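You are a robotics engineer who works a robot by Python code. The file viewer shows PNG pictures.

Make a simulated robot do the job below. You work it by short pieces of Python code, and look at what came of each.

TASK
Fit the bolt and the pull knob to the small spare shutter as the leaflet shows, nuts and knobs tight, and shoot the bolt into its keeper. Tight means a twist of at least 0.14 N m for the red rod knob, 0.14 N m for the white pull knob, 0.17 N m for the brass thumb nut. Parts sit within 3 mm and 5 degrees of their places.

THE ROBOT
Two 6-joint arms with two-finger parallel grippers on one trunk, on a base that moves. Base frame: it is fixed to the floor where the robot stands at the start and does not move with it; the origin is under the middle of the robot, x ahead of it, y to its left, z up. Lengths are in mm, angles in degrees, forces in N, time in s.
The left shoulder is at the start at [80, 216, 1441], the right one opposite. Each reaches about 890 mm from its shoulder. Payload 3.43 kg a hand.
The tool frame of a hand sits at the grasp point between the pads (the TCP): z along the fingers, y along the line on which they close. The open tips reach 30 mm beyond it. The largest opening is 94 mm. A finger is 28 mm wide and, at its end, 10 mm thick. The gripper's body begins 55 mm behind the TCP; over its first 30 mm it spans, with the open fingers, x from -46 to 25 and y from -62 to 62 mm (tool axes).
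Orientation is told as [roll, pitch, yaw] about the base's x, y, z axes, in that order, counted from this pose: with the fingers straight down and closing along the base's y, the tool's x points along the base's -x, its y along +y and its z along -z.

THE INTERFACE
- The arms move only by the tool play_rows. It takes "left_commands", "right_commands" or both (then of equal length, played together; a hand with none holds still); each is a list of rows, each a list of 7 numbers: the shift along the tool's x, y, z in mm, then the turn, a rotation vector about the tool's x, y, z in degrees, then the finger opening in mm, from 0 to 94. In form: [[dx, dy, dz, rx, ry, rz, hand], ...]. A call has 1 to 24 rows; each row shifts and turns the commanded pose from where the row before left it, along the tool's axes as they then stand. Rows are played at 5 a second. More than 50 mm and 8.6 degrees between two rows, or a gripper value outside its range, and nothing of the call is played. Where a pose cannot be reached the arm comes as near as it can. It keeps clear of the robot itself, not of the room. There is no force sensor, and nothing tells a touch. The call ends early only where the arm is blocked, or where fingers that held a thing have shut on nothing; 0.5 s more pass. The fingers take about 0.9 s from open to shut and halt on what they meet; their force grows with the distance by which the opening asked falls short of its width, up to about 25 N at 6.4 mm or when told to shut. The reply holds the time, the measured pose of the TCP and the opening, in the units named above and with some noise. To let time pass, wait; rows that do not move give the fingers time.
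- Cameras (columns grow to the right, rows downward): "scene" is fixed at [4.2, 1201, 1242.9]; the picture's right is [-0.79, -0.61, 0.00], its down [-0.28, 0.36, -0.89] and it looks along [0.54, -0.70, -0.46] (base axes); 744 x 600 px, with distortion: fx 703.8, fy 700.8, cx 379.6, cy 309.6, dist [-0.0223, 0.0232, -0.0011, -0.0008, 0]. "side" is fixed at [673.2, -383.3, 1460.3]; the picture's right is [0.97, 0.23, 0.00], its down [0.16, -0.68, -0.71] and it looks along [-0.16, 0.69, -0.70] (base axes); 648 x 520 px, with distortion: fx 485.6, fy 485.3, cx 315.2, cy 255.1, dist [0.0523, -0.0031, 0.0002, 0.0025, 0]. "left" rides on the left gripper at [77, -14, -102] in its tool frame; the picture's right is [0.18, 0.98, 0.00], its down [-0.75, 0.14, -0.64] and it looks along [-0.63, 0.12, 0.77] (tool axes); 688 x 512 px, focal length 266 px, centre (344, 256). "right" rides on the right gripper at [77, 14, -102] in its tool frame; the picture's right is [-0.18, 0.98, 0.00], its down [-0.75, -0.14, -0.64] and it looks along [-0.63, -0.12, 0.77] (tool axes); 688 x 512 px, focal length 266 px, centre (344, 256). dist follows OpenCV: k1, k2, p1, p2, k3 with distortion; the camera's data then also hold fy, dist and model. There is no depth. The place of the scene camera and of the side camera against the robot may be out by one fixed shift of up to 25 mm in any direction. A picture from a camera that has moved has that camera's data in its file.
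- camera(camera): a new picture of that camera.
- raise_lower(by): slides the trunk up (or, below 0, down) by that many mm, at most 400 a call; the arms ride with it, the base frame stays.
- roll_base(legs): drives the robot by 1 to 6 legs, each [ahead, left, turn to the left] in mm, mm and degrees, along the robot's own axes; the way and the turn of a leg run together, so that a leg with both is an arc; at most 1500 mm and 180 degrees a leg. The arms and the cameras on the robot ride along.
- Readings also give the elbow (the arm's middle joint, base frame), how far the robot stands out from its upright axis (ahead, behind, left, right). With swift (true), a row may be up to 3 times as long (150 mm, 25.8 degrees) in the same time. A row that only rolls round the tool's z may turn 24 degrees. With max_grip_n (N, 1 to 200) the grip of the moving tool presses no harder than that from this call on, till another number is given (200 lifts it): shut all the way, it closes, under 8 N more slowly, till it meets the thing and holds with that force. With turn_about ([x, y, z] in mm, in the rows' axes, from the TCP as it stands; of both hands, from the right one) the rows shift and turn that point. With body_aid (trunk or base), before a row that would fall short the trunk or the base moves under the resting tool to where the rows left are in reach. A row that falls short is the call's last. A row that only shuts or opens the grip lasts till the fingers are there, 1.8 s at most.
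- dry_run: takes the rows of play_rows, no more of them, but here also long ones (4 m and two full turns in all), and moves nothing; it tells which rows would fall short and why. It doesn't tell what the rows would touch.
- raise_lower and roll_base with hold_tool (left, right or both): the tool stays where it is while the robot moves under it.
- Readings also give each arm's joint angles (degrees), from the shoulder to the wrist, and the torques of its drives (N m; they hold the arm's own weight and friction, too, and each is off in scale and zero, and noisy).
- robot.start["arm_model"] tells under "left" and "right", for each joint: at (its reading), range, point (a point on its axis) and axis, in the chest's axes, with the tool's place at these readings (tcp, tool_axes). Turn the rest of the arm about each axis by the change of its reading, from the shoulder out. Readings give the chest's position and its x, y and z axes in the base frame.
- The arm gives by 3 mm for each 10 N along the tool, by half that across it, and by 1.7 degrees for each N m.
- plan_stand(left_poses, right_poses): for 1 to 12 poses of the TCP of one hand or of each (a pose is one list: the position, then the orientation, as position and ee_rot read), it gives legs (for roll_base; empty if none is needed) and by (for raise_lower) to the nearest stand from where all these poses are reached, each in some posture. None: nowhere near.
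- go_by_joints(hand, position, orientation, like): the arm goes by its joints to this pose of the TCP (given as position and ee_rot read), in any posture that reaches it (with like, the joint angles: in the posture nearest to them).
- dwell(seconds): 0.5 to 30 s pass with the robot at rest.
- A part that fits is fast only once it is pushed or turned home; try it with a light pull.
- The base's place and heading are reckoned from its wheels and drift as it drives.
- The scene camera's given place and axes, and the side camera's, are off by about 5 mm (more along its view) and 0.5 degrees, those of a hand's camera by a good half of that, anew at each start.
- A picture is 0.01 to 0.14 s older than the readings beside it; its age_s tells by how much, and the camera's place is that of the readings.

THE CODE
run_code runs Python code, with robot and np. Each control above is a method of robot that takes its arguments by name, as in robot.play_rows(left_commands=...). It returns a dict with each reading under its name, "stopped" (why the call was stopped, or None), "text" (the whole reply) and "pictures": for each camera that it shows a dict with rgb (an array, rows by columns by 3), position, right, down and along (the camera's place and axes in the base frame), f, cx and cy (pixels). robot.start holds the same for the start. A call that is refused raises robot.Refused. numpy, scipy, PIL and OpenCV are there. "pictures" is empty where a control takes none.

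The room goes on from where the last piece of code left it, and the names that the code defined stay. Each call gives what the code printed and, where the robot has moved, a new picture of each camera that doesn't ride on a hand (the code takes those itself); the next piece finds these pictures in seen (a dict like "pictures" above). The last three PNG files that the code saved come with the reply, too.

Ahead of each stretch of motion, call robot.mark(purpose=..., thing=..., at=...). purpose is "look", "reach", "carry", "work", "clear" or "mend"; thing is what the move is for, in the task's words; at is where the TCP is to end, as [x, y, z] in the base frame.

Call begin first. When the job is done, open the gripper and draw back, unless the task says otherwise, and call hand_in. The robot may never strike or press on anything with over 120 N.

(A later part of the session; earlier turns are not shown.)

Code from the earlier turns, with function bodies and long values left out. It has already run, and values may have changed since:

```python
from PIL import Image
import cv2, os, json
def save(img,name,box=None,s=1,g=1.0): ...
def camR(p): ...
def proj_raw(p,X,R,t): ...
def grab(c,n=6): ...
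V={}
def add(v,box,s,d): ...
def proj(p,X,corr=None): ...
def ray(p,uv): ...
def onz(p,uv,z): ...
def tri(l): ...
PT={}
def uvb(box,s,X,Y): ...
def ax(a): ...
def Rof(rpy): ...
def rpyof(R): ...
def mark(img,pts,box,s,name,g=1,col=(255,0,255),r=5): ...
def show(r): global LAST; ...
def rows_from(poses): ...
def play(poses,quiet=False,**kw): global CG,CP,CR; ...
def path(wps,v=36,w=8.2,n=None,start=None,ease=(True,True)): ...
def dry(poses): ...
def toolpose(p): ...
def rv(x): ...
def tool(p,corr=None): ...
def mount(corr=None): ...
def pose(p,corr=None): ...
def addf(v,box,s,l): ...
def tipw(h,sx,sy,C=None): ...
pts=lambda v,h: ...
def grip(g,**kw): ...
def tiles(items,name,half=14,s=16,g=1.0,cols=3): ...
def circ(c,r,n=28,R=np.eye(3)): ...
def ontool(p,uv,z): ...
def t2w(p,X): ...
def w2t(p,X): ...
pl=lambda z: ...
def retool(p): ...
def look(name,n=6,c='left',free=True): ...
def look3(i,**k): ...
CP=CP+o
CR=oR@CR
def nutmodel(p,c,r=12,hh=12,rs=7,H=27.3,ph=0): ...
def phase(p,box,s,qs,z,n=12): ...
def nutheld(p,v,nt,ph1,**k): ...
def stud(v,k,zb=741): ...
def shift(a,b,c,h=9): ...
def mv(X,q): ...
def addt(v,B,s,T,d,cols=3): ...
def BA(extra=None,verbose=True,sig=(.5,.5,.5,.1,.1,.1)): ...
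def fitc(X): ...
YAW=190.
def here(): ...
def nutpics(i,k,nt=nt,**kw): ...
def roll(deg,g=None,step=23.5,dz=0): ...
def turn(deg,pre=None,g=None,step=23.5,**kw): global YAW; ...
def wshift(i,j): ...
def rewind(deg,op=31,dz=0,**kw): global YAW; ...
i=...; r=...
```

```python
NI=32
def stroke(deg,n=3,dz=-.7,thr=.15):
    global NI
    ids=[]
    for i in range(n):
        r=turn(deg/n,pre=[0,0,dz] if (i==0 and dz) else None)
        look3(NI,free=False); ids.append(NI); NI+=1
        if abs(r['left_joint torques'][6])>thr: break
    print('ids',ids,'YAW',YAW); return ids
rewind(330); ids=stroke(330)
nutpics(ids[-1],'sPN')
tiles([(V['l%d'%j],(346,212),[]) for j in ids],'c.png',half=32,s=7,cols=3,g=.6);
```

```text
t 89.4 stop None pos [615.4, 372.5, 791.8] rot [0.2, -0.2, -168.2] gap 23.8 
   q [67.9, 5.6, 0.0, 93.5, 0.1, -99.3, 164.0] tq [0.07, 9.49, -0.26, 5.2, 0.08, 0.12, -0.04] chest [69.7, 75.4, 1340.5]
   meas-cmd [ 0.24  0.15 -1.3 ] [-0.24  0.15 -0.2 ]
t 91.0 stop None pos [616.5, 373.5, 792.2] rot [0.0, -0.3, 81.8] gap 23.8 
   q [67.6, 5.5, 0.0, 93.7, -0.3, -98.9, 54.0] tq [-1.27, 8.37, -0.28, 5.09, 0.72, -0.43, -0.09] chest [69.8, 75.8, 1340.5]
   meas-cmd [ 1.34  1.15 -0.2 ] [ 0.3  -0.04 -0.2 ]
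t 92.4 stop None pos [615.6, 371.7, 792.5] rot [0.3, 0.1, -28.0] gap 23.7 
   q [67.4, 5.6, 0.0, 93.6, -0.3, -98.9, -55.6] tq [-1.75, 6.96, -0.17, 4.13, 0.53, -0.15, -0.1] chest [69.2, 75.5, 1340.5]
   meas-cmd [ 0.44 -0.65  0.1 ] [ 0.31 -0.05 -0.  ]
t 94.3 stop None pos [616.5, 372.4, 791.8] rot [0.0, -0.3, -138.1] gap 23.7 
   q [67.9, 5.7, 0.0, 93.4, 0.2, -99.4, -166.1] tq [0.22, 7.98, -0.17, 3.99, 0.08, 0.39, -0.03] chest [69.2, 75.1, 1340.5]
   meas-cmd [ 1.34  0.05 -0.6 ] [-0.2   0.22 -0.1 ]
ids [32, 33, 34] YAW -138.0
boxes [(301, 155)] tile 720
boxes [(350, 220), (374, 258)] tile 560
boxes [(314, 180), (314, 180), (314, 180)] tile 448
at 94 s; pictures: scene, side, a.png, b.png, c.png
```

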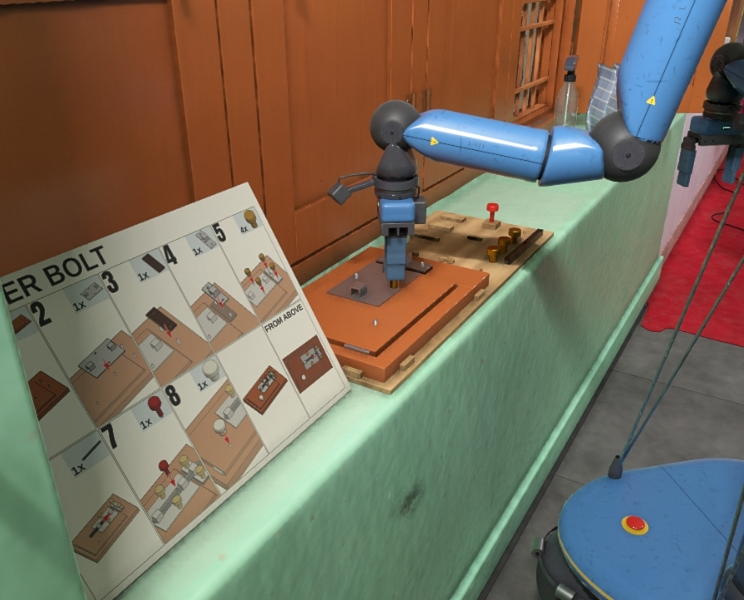

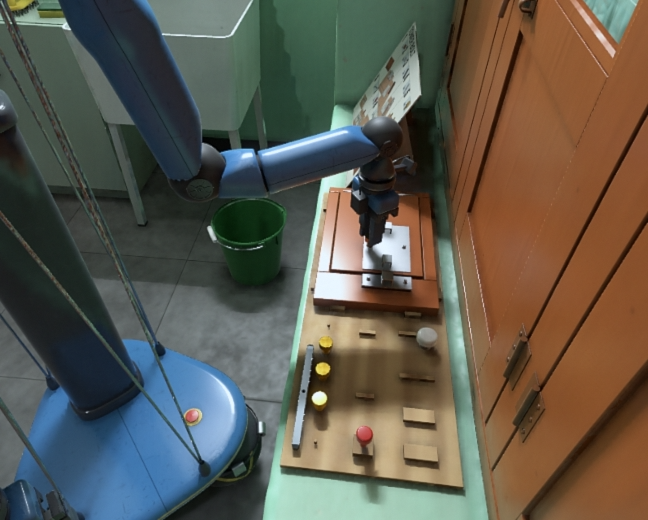

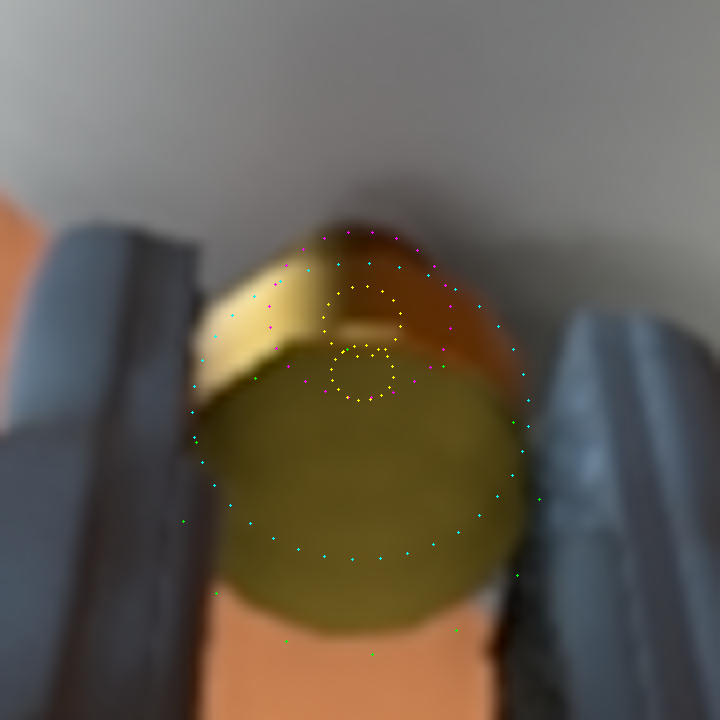

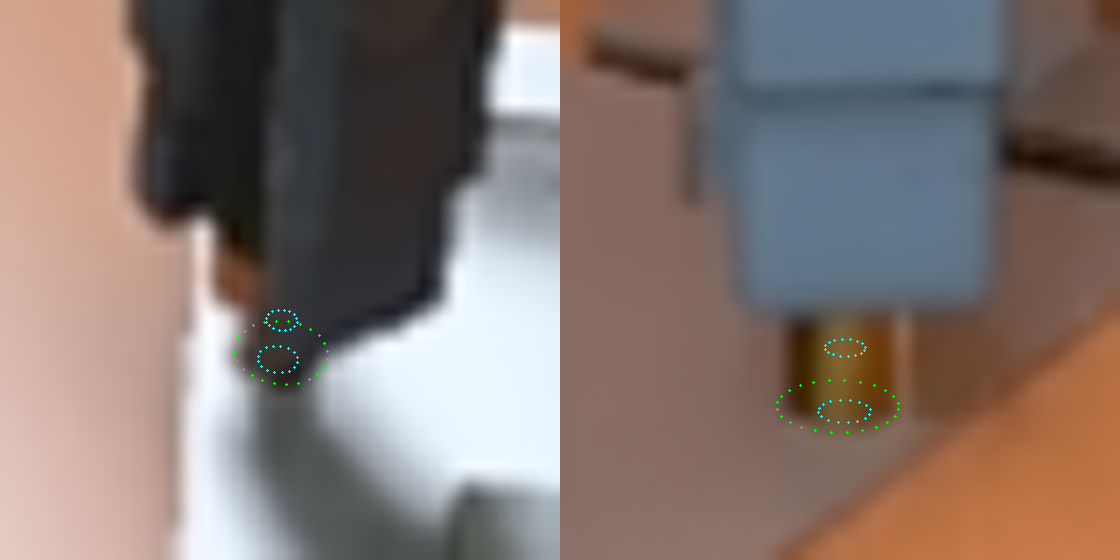

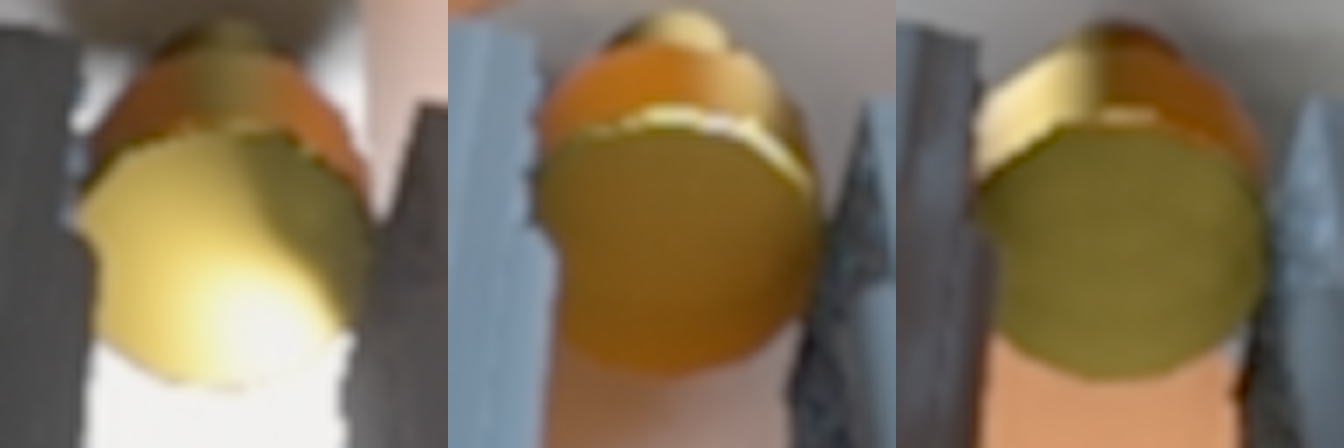

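```python
from scipy.ndimage import map_coordinates, gaussian_filter
from scipy.optimize import minimize
def projt(X):
    M,m=mount(); return proj_raw(V['l18'],X,M,m)
def edgepts(p,c,z,r=12,angs=None,w=1.6):
    img=np.log(p['rgb']+12); rs=np.arange(r-w,r+w+.01,.05); out=[]
    for a in np.radians(angs):
        X=np.c_[c[0]+rs*np.cos(a),c[1]+rs*np.sin(a),z+0*rs]; uv=projt(X)
        x0,y0=290,160
        pr=np.array([map_coordinates(img[y0:y0+110,x0:x0+110,k],[uv[:,1]-y0,uv[:,0]-x0],order=3) for k in range(3)]).T
        g=np.linalg.norm(np.gradient(np.exp(pr),axis=0),axis=1); i=g.argmax(); m=(np.abs(rs-rs[i])<.7); ww=g[m]**2
        out.append(((rs[m]*ww).sum()/ww.sum(),g[i]))
    return np.array(out)
def nutphase(p,z=24,r=11.8,n=12,plot=None):
    angs=np.r_[np.arange(125,236,1.5)]; c=np.zeros(2)
    for it in range(3):
        e=edgepts(p,c,z,r,angs,w=2.2 if it==0 else 1.2); a=np.radians(angs)
        Mx=np.c_[np.cos(a),np.sin(a),np.cos(n*a),np.sin(n*a),np.cos(2*a)*.3]; co=np.linalg.lstsq(Mx,e[:,0]-r,rcond=None)[0]; c=c+co[:2]
    ph=np.degrees(np.arctan2(co[3],co[2]))/n; yaw=rpyof(tool(p)[0])[2]
    return dict(c=c,amp=round(np.hypot(*co[2:4]),2),tool=round(ph%(360/n),1),world=round((yaw-ph)%(360/n),1),res=round(np.std(Mx@co-e[:,0]+r),2))
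for j in range(17,35): print(j,round(rpyof(tool(V['l%d'%j])[0])[2]),nutphase(V['l%d'%j]))
```

```text
17 51 {'c': array([-0.63,  0.24]), 'amp': np.float64(0.24), 'tool': np.float64(14.9), 'world': np.float64(6.2), 'res': np.float64(0.27)}
18 -170 {'c': array([-0.36,  0.04]), 'amp': np.float64(0.23), 'tool': np.float64(12.8), 'world': np.float64(27.2), 'res': np.float64(0.22)}
19 -170 {'c': array([-0.25,  0.02]), 'amp': np.float64(0.26), 'tool': np.float64(13.2), 'world': np.float64(26.8), 'res': np.float64(0.22)}
20 30 {'c': array([0.09, 0.23]), 'amp': np.float64(0.16), 'tool': np.float64(12.1), 'world': np.float64(17.6), 'res': np.float64(0.23)}
21 -138 {'c': array([-0.43, -0.01]), 'amp': np.float64(0.23), 'tool': np.float64(12.2), 'world': np.float64(29.6), 'res': np.float64(0.22)}
22 -168 {'c': array([-1.84,  0.28]), 'amp': np.float64(0.18), 'tool': np.float64(13.7), 'world': np.float64(28.3), 'res': np.float64(0.15)}
23 27 {'c': array([-1.58,  0.49]), 'amp': np.float64(0.15), 'tool': np.float64(11.4), 'world': np.float64(15.5), 'res': np.float64(0.26)}
24 -138 {'c': array([-1.87,  0.25]), 'amp': np.float64(0.22), 'tool': np.float64(14.2), 'world': np.float64(27.8), 'res': np.float64(0.17)}
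25 -168 {'c': array([ 0.72, -0.29]), 'amp': np.float64(0.27), 'tool': np.float64(10.7), 'world': np.float64(1.1), 'res': np.float64(0.27)}
26 27 {'c': array([1.13, 0.16]), 'amp': np.float64(0.14), 'tool': np.float64(9.8), 'world': np.float64(17.4), 'res': np.float64(0.26)}
27 -139 {'c': array([ 0.49, -0.2 ]), 'amp': np.float64(0.27), 'tool': np.float64(10.5), 'world': np.float64(0.9), 'res': np.float64(0.26)}
28 -168 {'c': array([-0.39,  0.06]), 'amp': np.float64(0.24), 'tool': np.float64(13.2), 'world': np.float64(28.8), 'res': np.float64(0.2)}
29 82 {'c': array([-1.48,  0.41]), 'amp': np.float64(0.23), 'tool': np.float64(12.6), 'world': np.float64(9.0), 'res': np.float64(0.3)}
30 -28 {'c': array([-0.34,  0.09]), 'amp': np.float64(0.22), 'tool': np.float64(8.9), 'world': np.float64(22.7), 'res': np.float64(0.31)}
31 -138 {'c': array([-0.44,  0.02]), 'amp': np.float64(0.26), 'tool': np.float64(12.8), 'world': np.float64(29.1), 'res': np.float64(0.21)}
32 82 {'c': array([-0.71,  0.16]), 'amp': np.float64(0.26), 'tool': np.float64(11.9), 'world': np.float64(9.9), 'res': np.float64(0.32)}
33 -28 {'c': array([ 1.12, -0.47]), 'amp': np.float64(0.21), 'tool': np.float64(5.7), 'world': np.float64(26.3), 'res': np.float64(0.38)}
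34 -138 {'c': array([ 0.75, -0.39]), 'amp': np.float64(0.17), 'tool': np.float64(7.0), 'world': np.float64(4.9), 'res': np.float64(0.3)}
at 94 s; pictures: none, as the robot has not moved
```

```python
def polyfit(p,r=11.9,n=12,z0=24,vis=58):
    x0,y0,s=300,165,4
    im=cv2.resize(np.sqrt(p['rgb'][y0:y0+100,x0:x0+100]+5),None,fx=s,fy=s,interpolation=cv2.INTER_CUBIC)
    gx=cv2.GaussianBlur(np.gradient(im,axis=1),(0,0),1.5); gy=cv2.GaussianBlur(np.gradient(im,axis=0),(0,0),1.5)
    an=np.radians(np.r_[np.arange(-vis,vis,1.),np.arange(180-vis-10,180+vis-5,1.)])
    def pts_(q,an=an):
        d=(an-np.radians(q[3]))%(2*np.pi/n)-np.pi/n; rr=q[4]*np.cos(np.pi/n)/np.cos(d)
        return projt(np.c_[q[0]+rr*np.cos(an),q[1]+rr*np.sin(an),q[2]+0*an])
    def sc(q):
        uv=pts_(q); t=pts_(q,an+.002)-uv; t/=np.linalg.norm(t,axis=1)[:,None]; U=((uv-[x0,y0]+.5)*s-.5).astype(np.float32)
        a=np.array([map_coordinates(gx[...,k],U.T[::-1],order=1) for k in range(3)]).T; b=np.array([map_coordinates(gy[...,k],U.T[::-1],order=1) for k in range(3)]).T
        return -np.mean(np.linalg.norm(a*t[:,1:]-b*t[:,:1],axis=1)**.8)
    zs=np.arange(z0-4,z0+4,.5); z=zs[np.argmin([sc([0,0,z,7,r]) for z in zs])]
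    best=min([minimize(lambda w:sc([0,w[0],w[1],w[2]*10,w[3]]),[0,z,ph/10,r],method='Nelder-Mead',options=dict(initial_simplex=np.array([0,z,ph/10,r])+np.r_[np.zeros((1,4)),np.eye(4)*.3],xatol=.01,fatol=1e-5)) for ph in np.arange(0,360/n,360/n/4)],key=lambda o:o.fun)
    w=best.x; q=[0,w[0],w[1],(w[2]*10)%(360/n),w[3]]; yaw=rpyof(tool(p)[0])[2]
    print(f'yaw {yaw:.0f} y {q[1]:.2f} z {q[2]:.1f} r {q[4]:.2f} toolphase {q[3]:.1f} world {(yaw-q[3])%(360/n):.1f} topz {tool(p)[1][2]-q[2]:.1f}')
    return q,pts_(q,np.radians(q[3]+np.arange(n)*360/n))
R_={}
for j in range(17,35): print(j,end=' '); R_[j]=polyfit(V['l%d'%j])
tiles([(V['l%d'%j],(346,212),[R_[j][1]]) for j in range(29,35)],'c.png',half=30,s=8,cols=3,g=.6);
```

```text
17 yaw 51 y 0.32 z 23.1 r 12.11 toolphase 14.1 world 7.1 topz 734.4
18 yaw -170 y -0.12 z 23.6 r 12.17 toolphase 14.0 world 26.1 topz 788.0
19 yaw -170 y -0.05 z 24.0 r 12.32 toolphase 14.0 world 26.0 topz 771.8
20 yaw 30 y -0.24 z 23.0 r 11.59 toolphase 18.5 world 11.1 topz 772.0
21 yaw -138 y 0.02 z 23.7 r 12.25 toolphase 13.5 world 28.3 topz 771.6
22 yaw -168 y -0.07 z 21.8 r 12.27 toolphase 15.0 world 27.0 topz 769.9
23 yaw 27 y -0.25 z 20.9 r 11.58 toolphase 19.1 world 7.8 topz 770.7
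24 yaw -138 y -0.07 z 21.6 r 12.22 toolphase 13.3 world 28.7 topz 770.3
25 yaw -168 y -0.19 z 24.9 r 12.02 toolphase 15.0 world 26.8 topz 769.7
26 yaw 27 y -0.11 z 24.4 r 11.60 toolphase 7.1 world 20.2 topz 770.4
27 yaw -139 y -0.13 z 24.8 r 12.18 toolphase 13.2 world 28.2 topz 769.5
28 yaw -168 y 0.01 z 24.0 r 12.40 toolphase 14.6 world 27.4 topz 767.1
29 yaw 82 y 0.50 z 22.8 r 12.32 toolphase 13.1 world 8.5 topz 769.4
30 yaw -28 y -0.08 z 22.7 r 11.50 toolphase 13.1 world 18.5 topz 769.4
31 yaw -138 y 0.07 z 23.8 r 12.33 toolphase 14.0 world 27.9 topz 766.5
32 yaw 82 y 0.59 z 23.7 r 12.33 toolphase 10.1 world 11.7 topz 768.3
33 yaw -28 y 0.06 z 25.3 r 11.54 toolphase 17.0 world 15.0 topz 767.4
34 yaw -138 y -0.48 z 24.8 r 11.93 toolphase 0.1 world 11.8 topz 767.3
boxes [(316, 182), (316, 182), (316, 182), (316, 182), (316, 182), (316, 182)] tile 480
at 94 s; pictures: c.png
```

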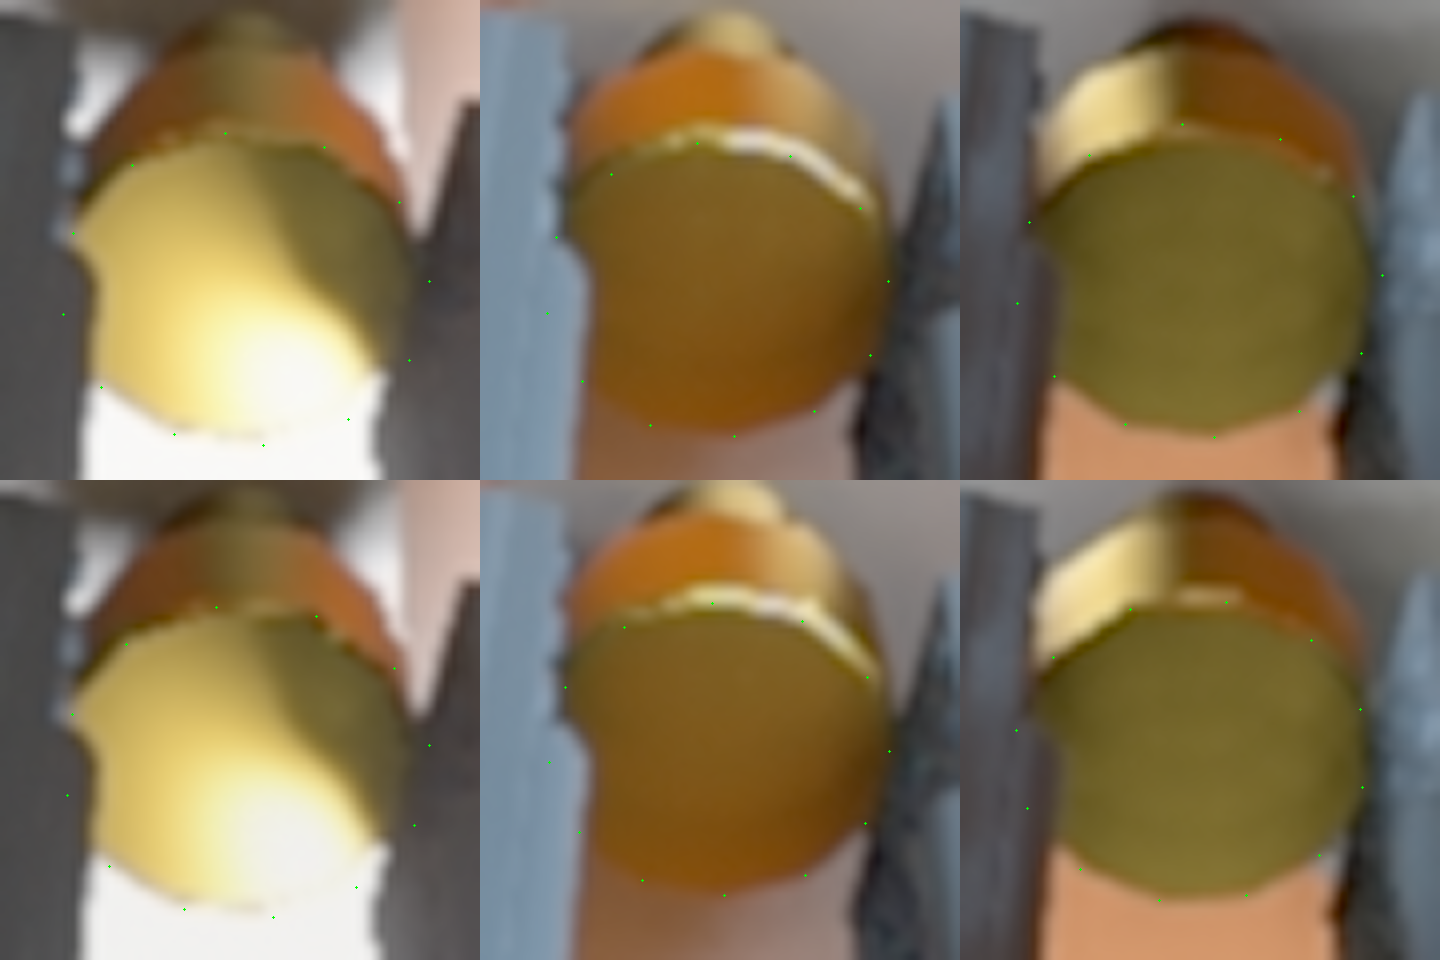

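```python
rewind(255,max_grip_n=200)
look3(35,free=False); polyfit(V['l35'])
for j in (36,37,38):
    turn(11,step=4); look3(j,free=False); polyfit(V['l%d'%j])
NI=39
tiles([(V['l%d'%j],(346,212),[]) for j in range(35,39)],'c.png',half=30,s=8,cols=2,g=.6);
```

```text
t 98.5 stop None pos [616.8, 372.4, 792.4] rot [0.3, 0.0, 117.0] gap 23.4 
   q [67.7, 5.8, 0.0, 93.1, 0.0, -99.2, 89.2] tq [0.34, 8.44, -0.25, 5.09, 0.07, 0.34, -0.08] chest [69.5, 75.2, 1340.5]
   meas-cmd [1.64 0.05 0.  ] [-0.14  0.27  0.  ]
yaw 117 y -0.28 z 22.3 r 11.70 toolphase 13.1 world 13.9 topz 769.4
t 99.5 stop None pos [616.4, 372.7, 792.3] rot [0.0, -0.1, 106.0] gap 23.4 
   q [67.8, 5.5, 0.0, 93.5, -0.1, -98.8, 78.1] tq [-0.12, 7.33, -0.35, 4.14, 0.32, -0.76, -0.14] chest [69.8, 75.3, 1340.5]
   meas-cmd [ 1.24  0.35 -0.1 ] [0.1  0.03 0.  ]
yaw 106 y -0.35 z 22.8 r 11.79 toolphase 8.0 world 8.0 topz 769.2
t 100.4 stop None pos [616.5, 372.4, 792.4] rot [0.1, 0.0, 95.4] gap 23.3 
   q [67.8, 5.6, 0.0, 93.3, 0.0, -99.0, 67.6] tq [0.53, 7.9, -0.26, 4.21, 0.15, -0.2, -0.28] chest [69.5, 75.1, 1340.5]
   meas-cmd [1.34 0.05 0.  ] [-0.01  0.1   0.4 ]
yaw 95 y -0.56 z 20.8 r 12.35 toolphase 29.1 world 6.3 topz 771.6
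t 101.2 stop None pos [616.5, 372.2, 792.4] rot [0.0, 0.0, 84.2] gap 23.4 
   q [67.7, 5.6, 0.0, 93.3, 0.0, -99.0, 56.4] tq [-0.07, 7.79, -0.2, 4.81, 0.08, 0.02, -0.21] chest [69.4, 75.1, 1340.5]
   meas-cmd [ 1.34 -0.15  0.  ] [0.  0.  0.2]
yaw 84 y 0.24 z 21.7 r 12.23 toolphase 13.0 world 11.2 topz 770.5
boxes [(316, 182), (316, 182), (316, 182), (316, 182)] tile 480
at 101 s; pictures: scene, side, c.png
```

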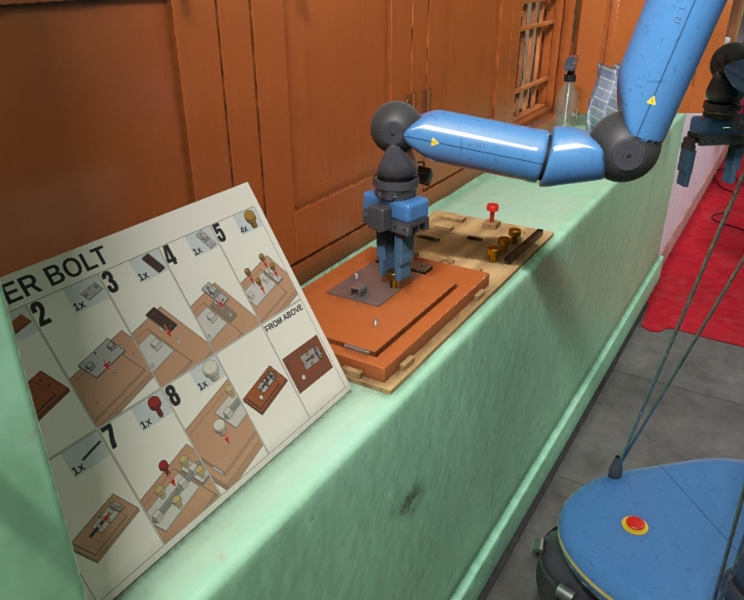

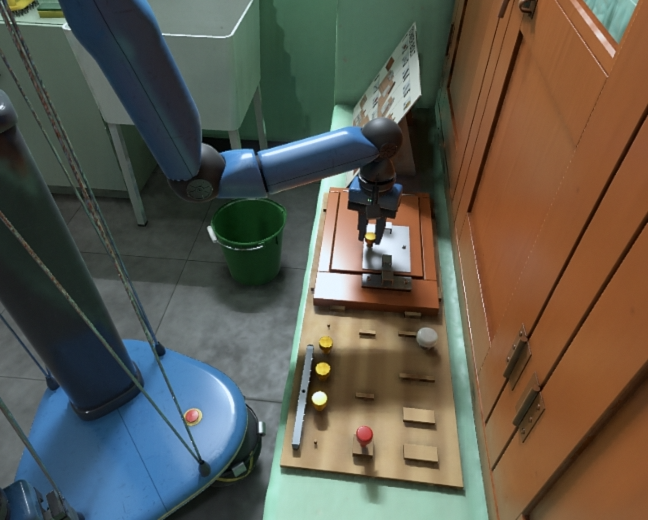

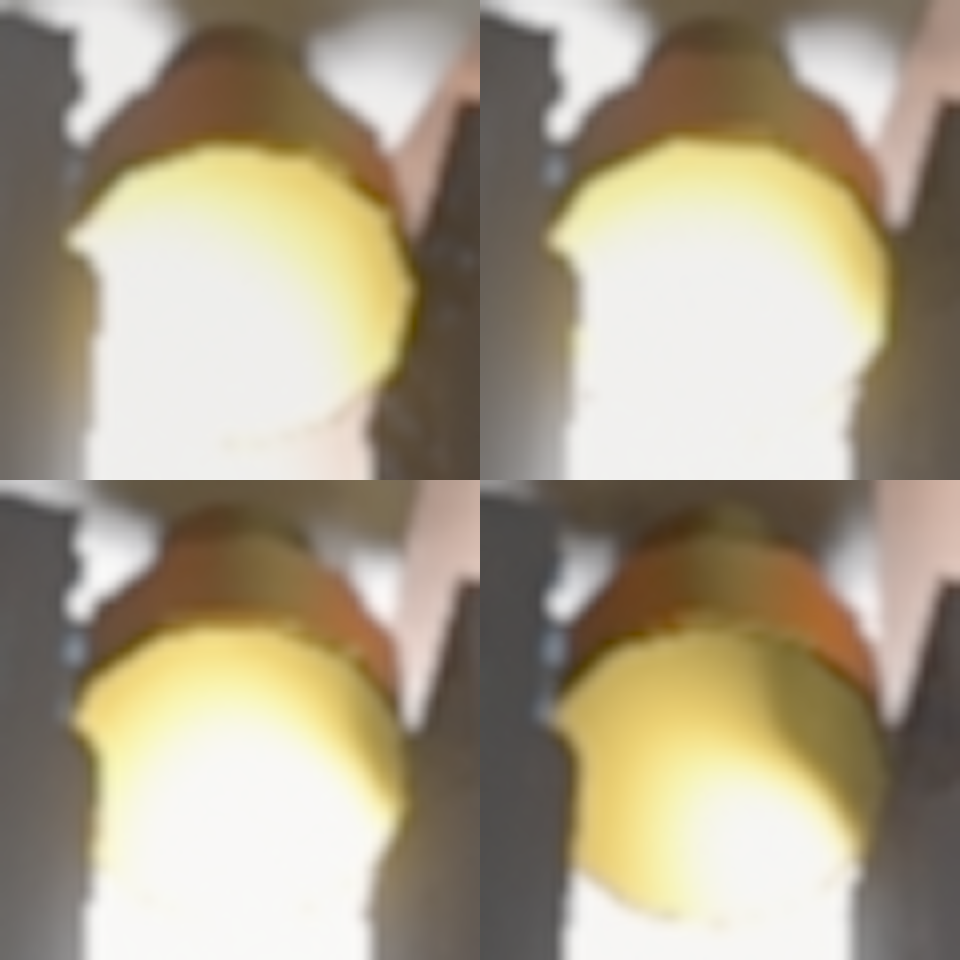

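```python
U,Vv=ax(6.97)
for k in('sPF','sKF','white'): print(k,PT[k]@U)
for q in [(452,240),(470,380),(492,510)]: print('wall foot',onz(V['side0'],q,701)@U)
p=V['l18']
ring=lambda R,z:t2w(p,circ([0,0,z],R,72))
a=mark(V['s18']['rgb'],proj(V['s18'],ring(100,-115)),(340,120,470,220),8,None,.7,r=2)
b=mark(V['c18']['rgb'],proj(V['c18'],ring(100,-115)),(320,130,450,230),8,None,.7,r=2)
Image.fromarray(np.vstack([a,b])).save('a.png')
save(V['l5']['rgb'],'b.png',s=2,g=.6); save(V['scene0']['rgb'],'c.png',(270,80,520,300),5,.7)
```

```text
sPF 728.0364204154358
sKF 728.1680110669614
white 764.0628165077591
wall foot 840.9702353952479
wall foot 839.4508194294019
wall foot 844.2578237382834
at 101 s; pictures: a.png, b.png, c.png
```

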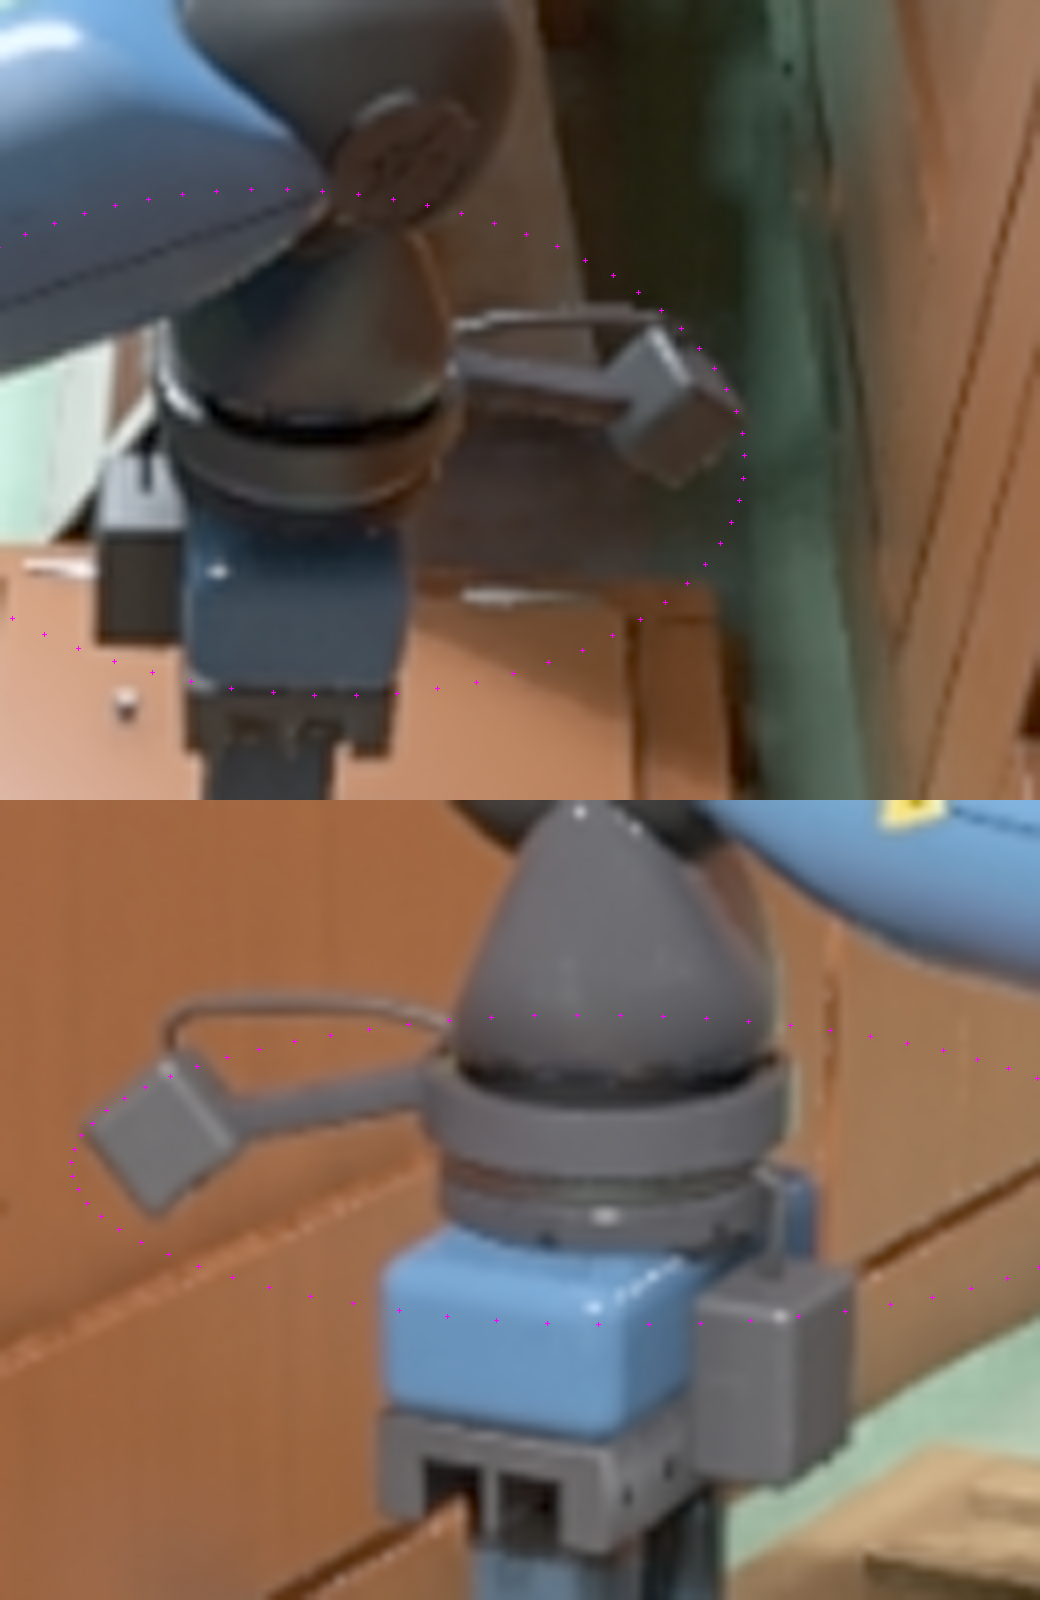

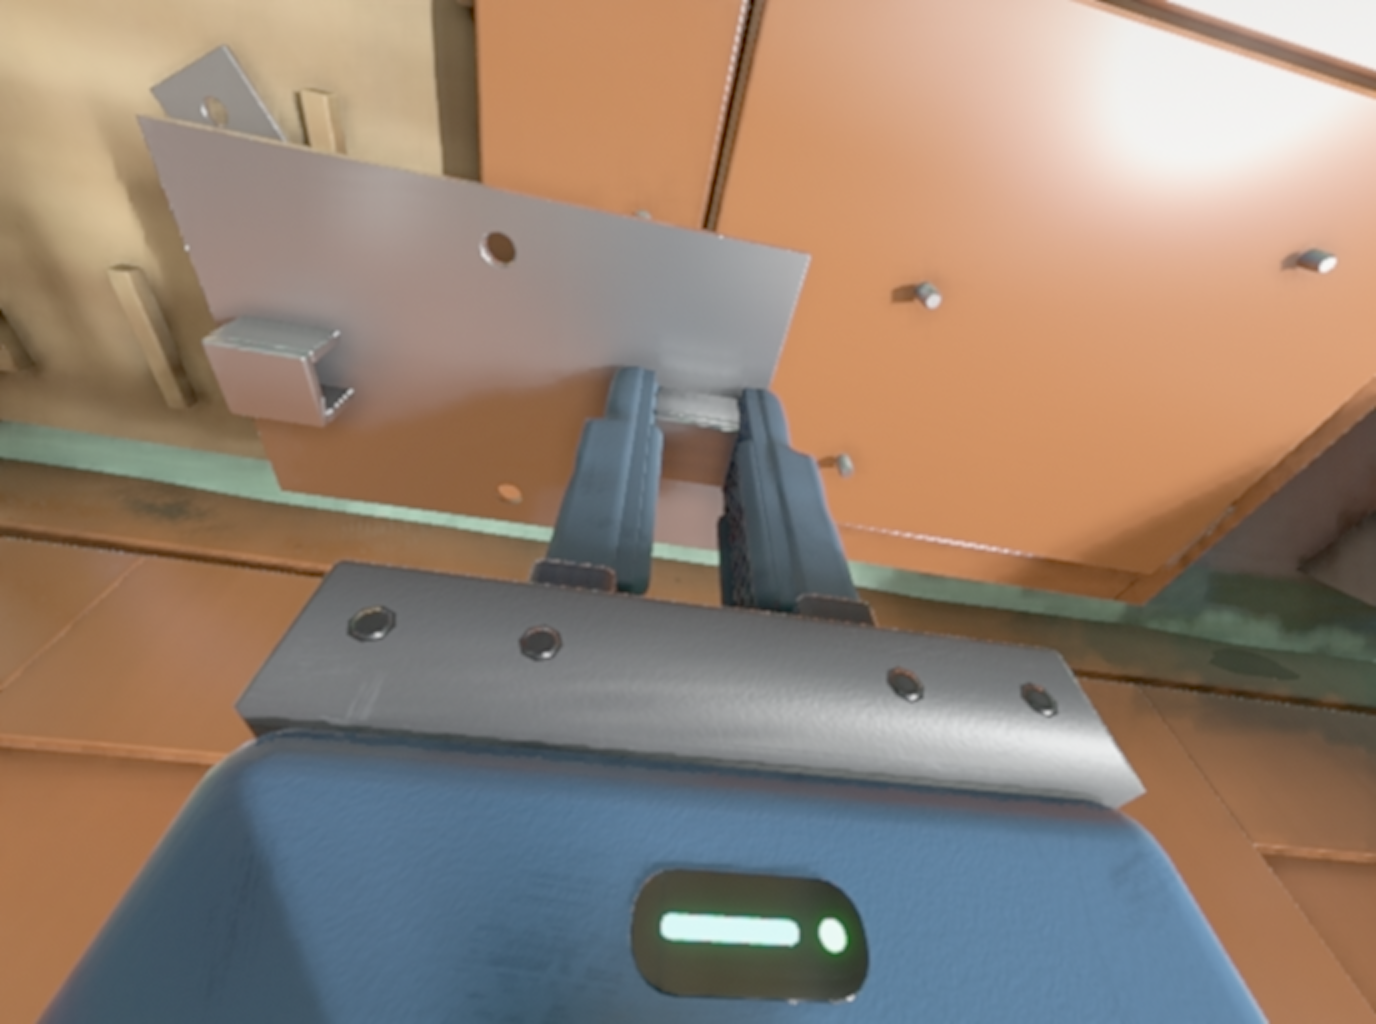

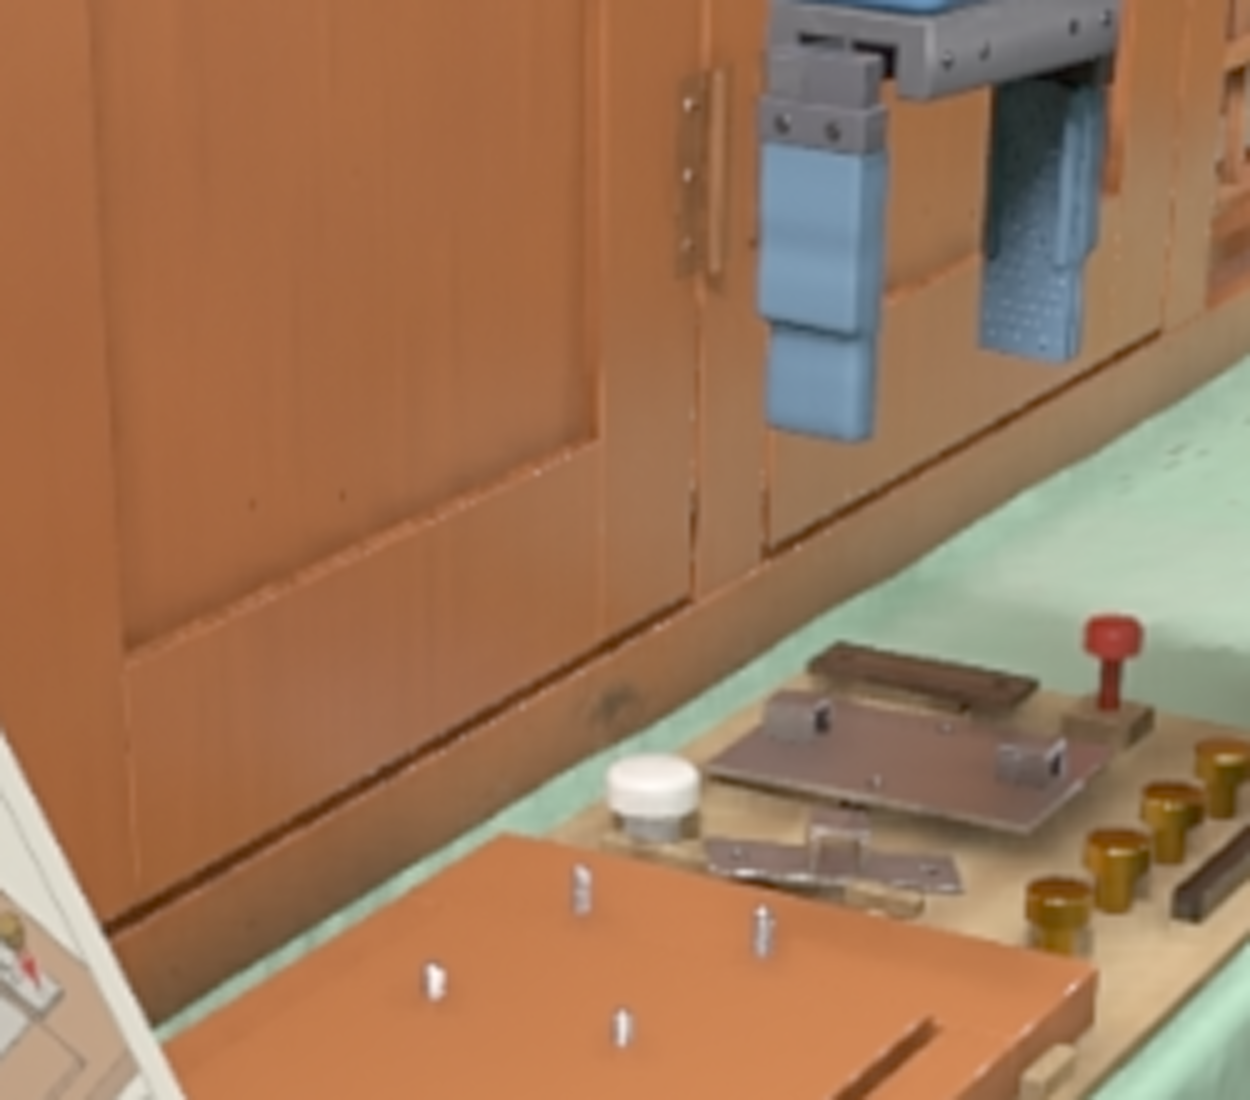

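```python
X=tri([(V['l5'],(1255/2,848/2)),(V['scene0'],uvb((270,80),5,128,660))]); print('door',X,X@U)
def polyxy(p,z,r=11.9,n=12,c0=(0,0)):
    x0,y0,s=290,150,4
    im=cv2.resize(np.sqrt(p['rgb'][y0:y0+110,x0:x0+110]+5),None,fx=s,fy=s,interpolation=cv2.INTER_CUBIC)
    gx=cv2.GaussianBlur(np.gradient(im,axis=1),(0,0),1.5); gy=cv2.GaussianBlur(np.gradient(im,axis=0),(0,0),1.5)
    an=np.radians(np.arange(75,286,1.))
    def pts_(q,an=an):
        d=(an-np.radians(q[2]*10))%(2*np.pi/n)-np.pi/n; rr=r*np.cos(np.pi/n)/np.cos(d)
        return projt(np.c_[q[0]+rr*np.cos(an),q[1]+rr*np.sin(an),z+0*an])
    def sc(q):
        uv=pts_(q); t=pts_(q,an+.002)-uv; t/=np.linalg.norm(t,axis=1)[:,None]; U_=((uv-[x0,y0]+.5)*s-.5)
        a=np.array([map_coordinates(gx[...,k],U_.T[::-1],order=1) for k in range(3)]).T; b=np.array([map_coordinates(gy[...,k],U_.T[::-1],order=1) for k in range(3)]).T
        return -np.mean(np.linalg.norm(a*t[:,1:]-b*t[:,:1],axis=1)**.8)
    G=[(c0[0]+x,c0[1]+y) for x in np.arange(-2.5,2.6,.5) for y in np.arange(-2.5,2.6,.5)]; g=G[np.argmin([sc([*g,.7]) for g in G])]
    w=min([minimize(sc,[*g,ph/10],method='Nelder-Mead',options=dict(initial_simplex=np.array([*g,ph/10])+np.r_[np.zeros((1,3)),np.eye(3)*.3],xatol=.01,fatol=1e-5)) for ph in np.arange(0,360/n,360/n/3)],key=lambda o:o.fun).x
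    print('in tool',w[:2],'phase',w[2]*10%(360/n)); return w,pts_(w,np.radians(w[2]*10+np.arange(n)*360/n))
def tonut(k,yw):
    global YAW,NI
    robot.mark(purpose='clear',thing='brass thumb nut',at=[CP[0],CP[1],812])
    grip(33); n_=PT[k]; a=CP.copy()
    robot.mark(purpose='reach',thing='brass thumb nut',at=[n_[0],n_[1],758])
    play(path([[a[0],a[1]-1,808,0,0,YAW+(yw-YAW)*.04,36],[*(a*.55+n_*.45)[:2],816,0,0,(YAW+yw)/2,38],[n_[0]+1,n_[1]+6,793,0,0,yw-(yw-YAW)*.03,38],[n_[0],n_[1],775,0,0,yw,38]],v=32,start=here())); YAW=yw
    p=look3(NI); NI+=1; z=w2t(p,n_)[2]; print('expected',w2t(p,n_)); w,vs=polyxy(p,z,r=12.05)
    tiles([(p,(346,203),[vs])],'a.png',half=40,s=9,cols=1,g=.7); return w
w=tonut('n2',81.)
```

```text
door [703.83 494.59 877.2 ] 758.6429581403349
t 102.2 stop None pos [616.6, 372.1, 792.1] rot [0.0, 0.0, 83.6] gap 33.3 
   q [67.7, 5.6, 0.0, 93.3, 0.0, -99.0, 55.8] tq [0.32, 8.47, -0.19, 4.62, 0.02, 0.0, -0.03] chest [69.6, 75.2, 1340.5]
   meas-cmd [ 1.44 -0.25 -0.3 ] [ 0.   0.  -0.4]
t 105.1 stop None pos [579.1, 114.2, 774.5] rot [0.2, 0.0, 80.8] gap 37.2 
   q [26.3, -6.1, 0.0, 103.2, 0.0, -97.3, 94.4] tq [0.94, 5.11, -0.19, 4.83, 0.1, 0.02, -0.05] chest [69.5, 75.2, 1340.5]
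   meas-cmd [ 0.88  0.08 -0.5 ] [ 0.03  0.2  -0.2 ]
expected [ 0.13  0.31 38.98]
in tool [-1.05 -0.85] phase 14.069219680902041
boxes [(306, 163)] tile 720
at 105 s; pictures: scene, side, a.png
```

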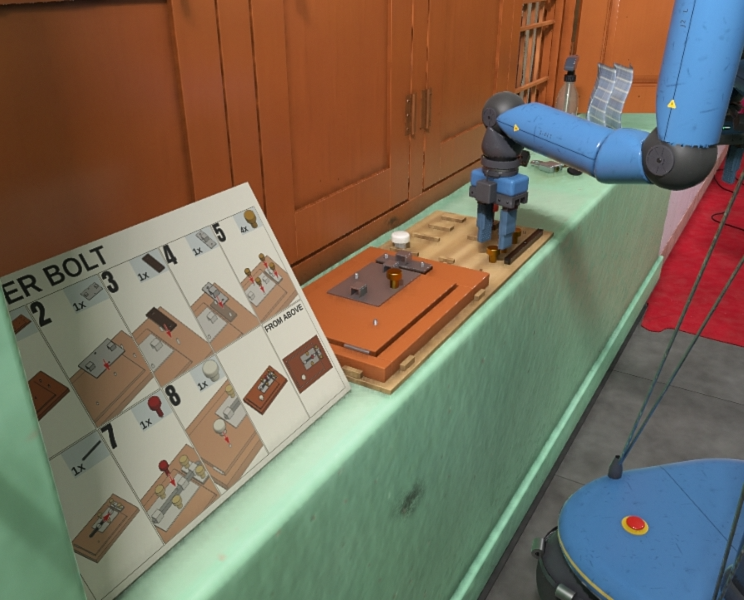

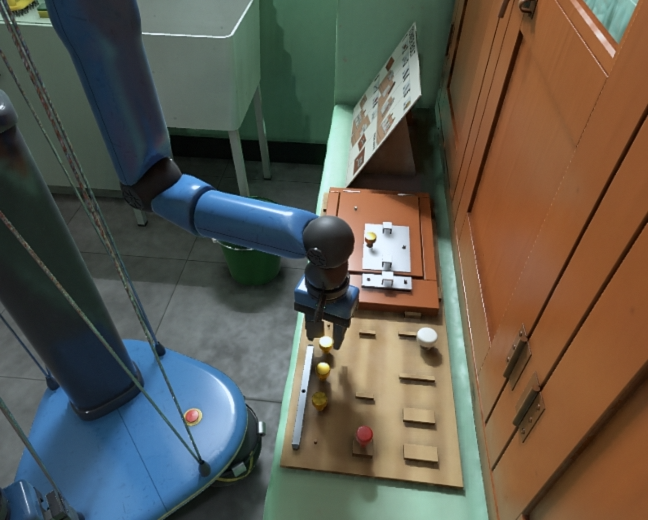

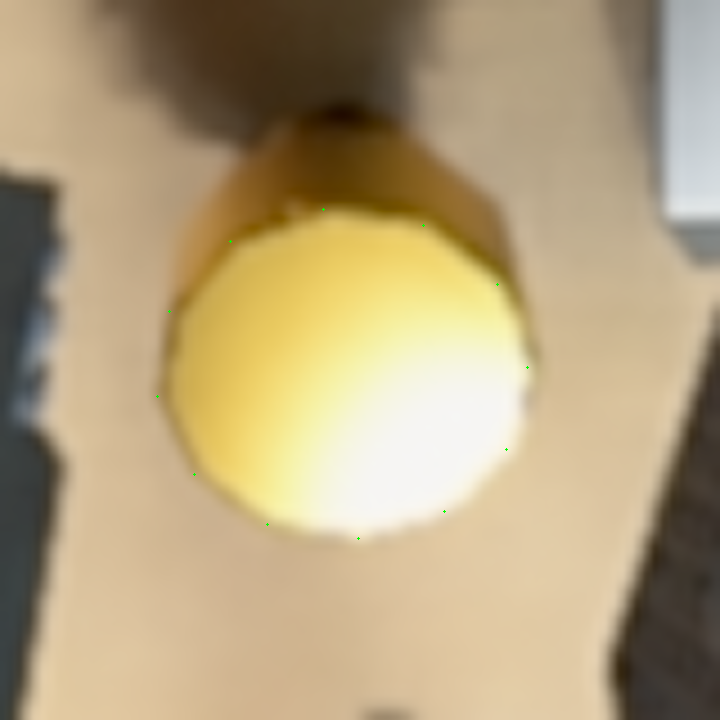

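```python
def onu(p,uv,u):
    t,d=ray(p,uv); return t+d*(u-t@U)/(d@U)
for u in (820,841,860): print(u,onu(V['l5'],(1255/2,848/2),u),onu(V['scene0'],uvb((270,80),5,128,660),u),'|',onu(V['l5'],(145/2,557/2),u),onu(V['scene0'],uvb((270,80),5,603,648),u),onu(V['l1'],(815/2,378/2),u))
def pick(x,y,z=757.6):
    global NI
    d=CR@np.array([x,y,0]); ps=path([[CP[0]+d[0],CP[1]+d[1],z,0,0,YAW,31]],v=7,start=here()); play(ps+[(ps[-1][0],ps[-1][1],0)])
    p=look3(NI); NI+=1; q,vs=polyfit(p); tiles([(p,(346,210),[vs])],'a.png',half=40,s=9,cols=1,g=.7); return q
q=pick(-.7,-.6)
```

```text
820 [753.54 593.53 846.27] [774.02 426.01 849.24] | [812.95 107.61 767.24] [811.52 119.33 761.46] [814.44  95.45 793.48]
841 [770.74 625.95 837.95] [798.18 401.46 837.24] | [836.19  90.56 750.88] [836.87  85.03 746.67] [835.68  94.77 755.34]
860 [786.29 655.29 830.42] [820.04 379.25 826.39] | [857.22  75.13 736.07] [859.8   53.99 733.29] [854.89  94.15 720.83]
t 106.8 stop None pos [579.3, 115.0, 756.9] rot [0.3, 0.0, 80.8] gap 23.6 
   q [26.4, -5.8, 0.0, 99.9, 0.0, -94.3, 94.3] tq [0.23, 5.61, -0.2, 4.72, 0.01, -0.02, 0.0] chest [69.6, 75.1, 1340.5]
   meas-cmd [ 0.38  0.28 -0.7 ] [ 0.05  0.3  -0.2 ]
yaw 81 y -0.05 z 21.3 r 12.12 toolphase 13.0 world 7.9 topz 736.1
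boxes [(306, 170)] tile 720
at 107 s; pictures: scene, side, a.png
```

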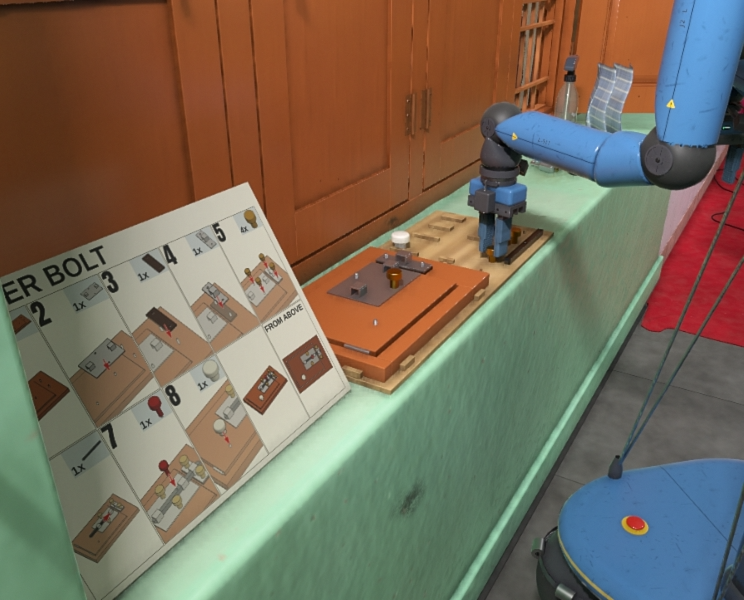

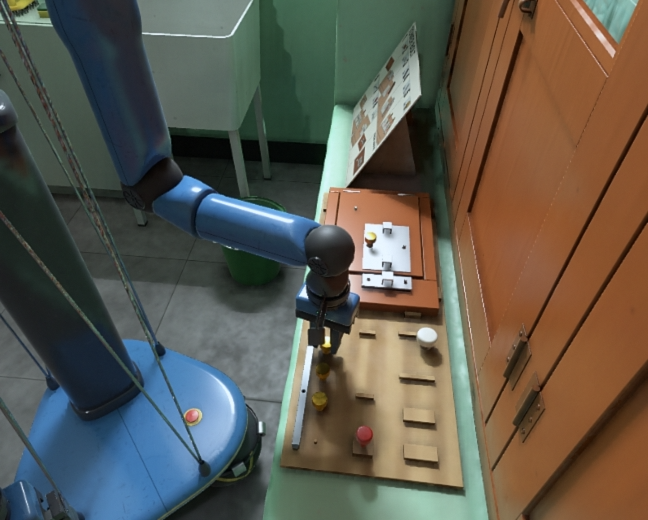

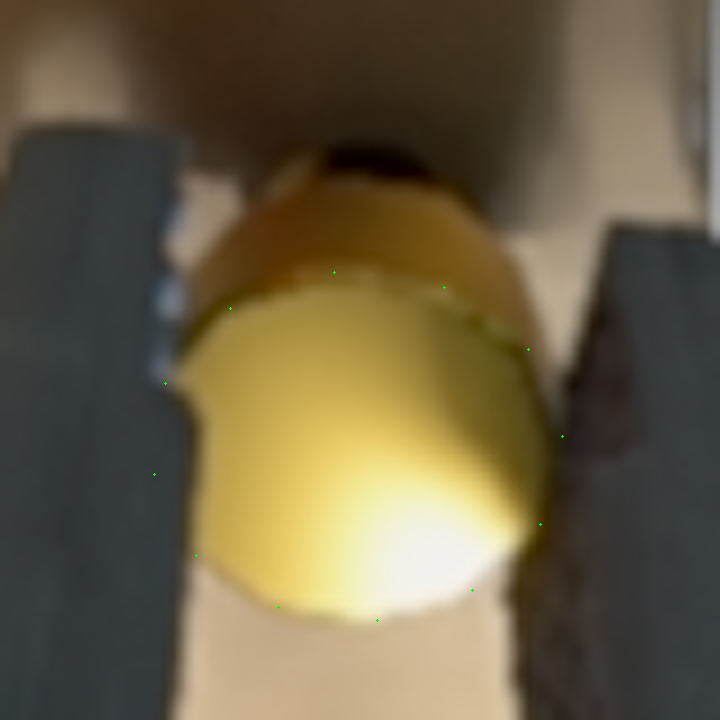

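```python
def carry(k,yw,zh=817,thing='brass thumb nut'):
    global YAW,NI
    s_=PT[k]; a=CP.copy(); robot.mark(purpose='carry',thing=thing,at=[s_[0],s_[1],794]); e=(s_-a)[:2]; e/=np.linalg.norm(e)
    ps=path([[a[0],a[1],a[2]+20,0,0,YAW+(yw-YAW)*.03,0],[*(a[:2]+40*e),816,0,0,YAW+(yw-YAW)*.28,0],[*(s_[:2]-16*e),828,0,0,yw-(yw-YAW)*.08,0],[s_[0]-.4,s_[1],zh,0,0,yw,0]],v=32,start=here()); dry(ps); play(ps); YAW=yw
    i=NI; p=look3(NI); NI+=1; print('view',i)
    ks=[k]+[x for x in('sPN','sPF','sKN','sKF','sW','PNM2','PNP2','KNP2','KNM2') if x!=k]
    global TB; TB=tiles([(p,np.clip(proj(p,PT[x])[0],0,680),stud('l%d'%i,x) if x[0]=='s' else [proj(p,PT[x])]) for x in ks],'a.png',half=15,s=13,g=.9); print(ks); save(p['rgb'],'b.png',s=2); return p
p=carry('sPF',157.)
```

```text
15 every row is in reach
t 110.1 stop None pos [687.6, 379.9, 815.9] rot [0.1, 0.0, 156.9] gap 23.6 
   q [64.5, 16.8, 0.0, 82.8, 0.1, -99.7, 132.4] tq [0.33, 10.95, -0.34, 5.0, 0.01, -0.01, 0.01] chest [69.7, 75.2, 1340.5]
   meas-cmd [ 1.08 -0.75 -1.1 ] [-0.09  0.04 -0.1 ]
view 41
boxes [(330, 167), (358, 244), (484, 212), (487, 116), (253, 297), (442, 227), (288, 267), (459, 222), (501, 211)] tile 390
['sPF', 'sPN', 'sKN', 'sKF', 'sW', 'PNM2', 'PNP2', 'KNP2', 'KNM2']
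at 110 s; pictures: scene, side, a.png, b.png
```

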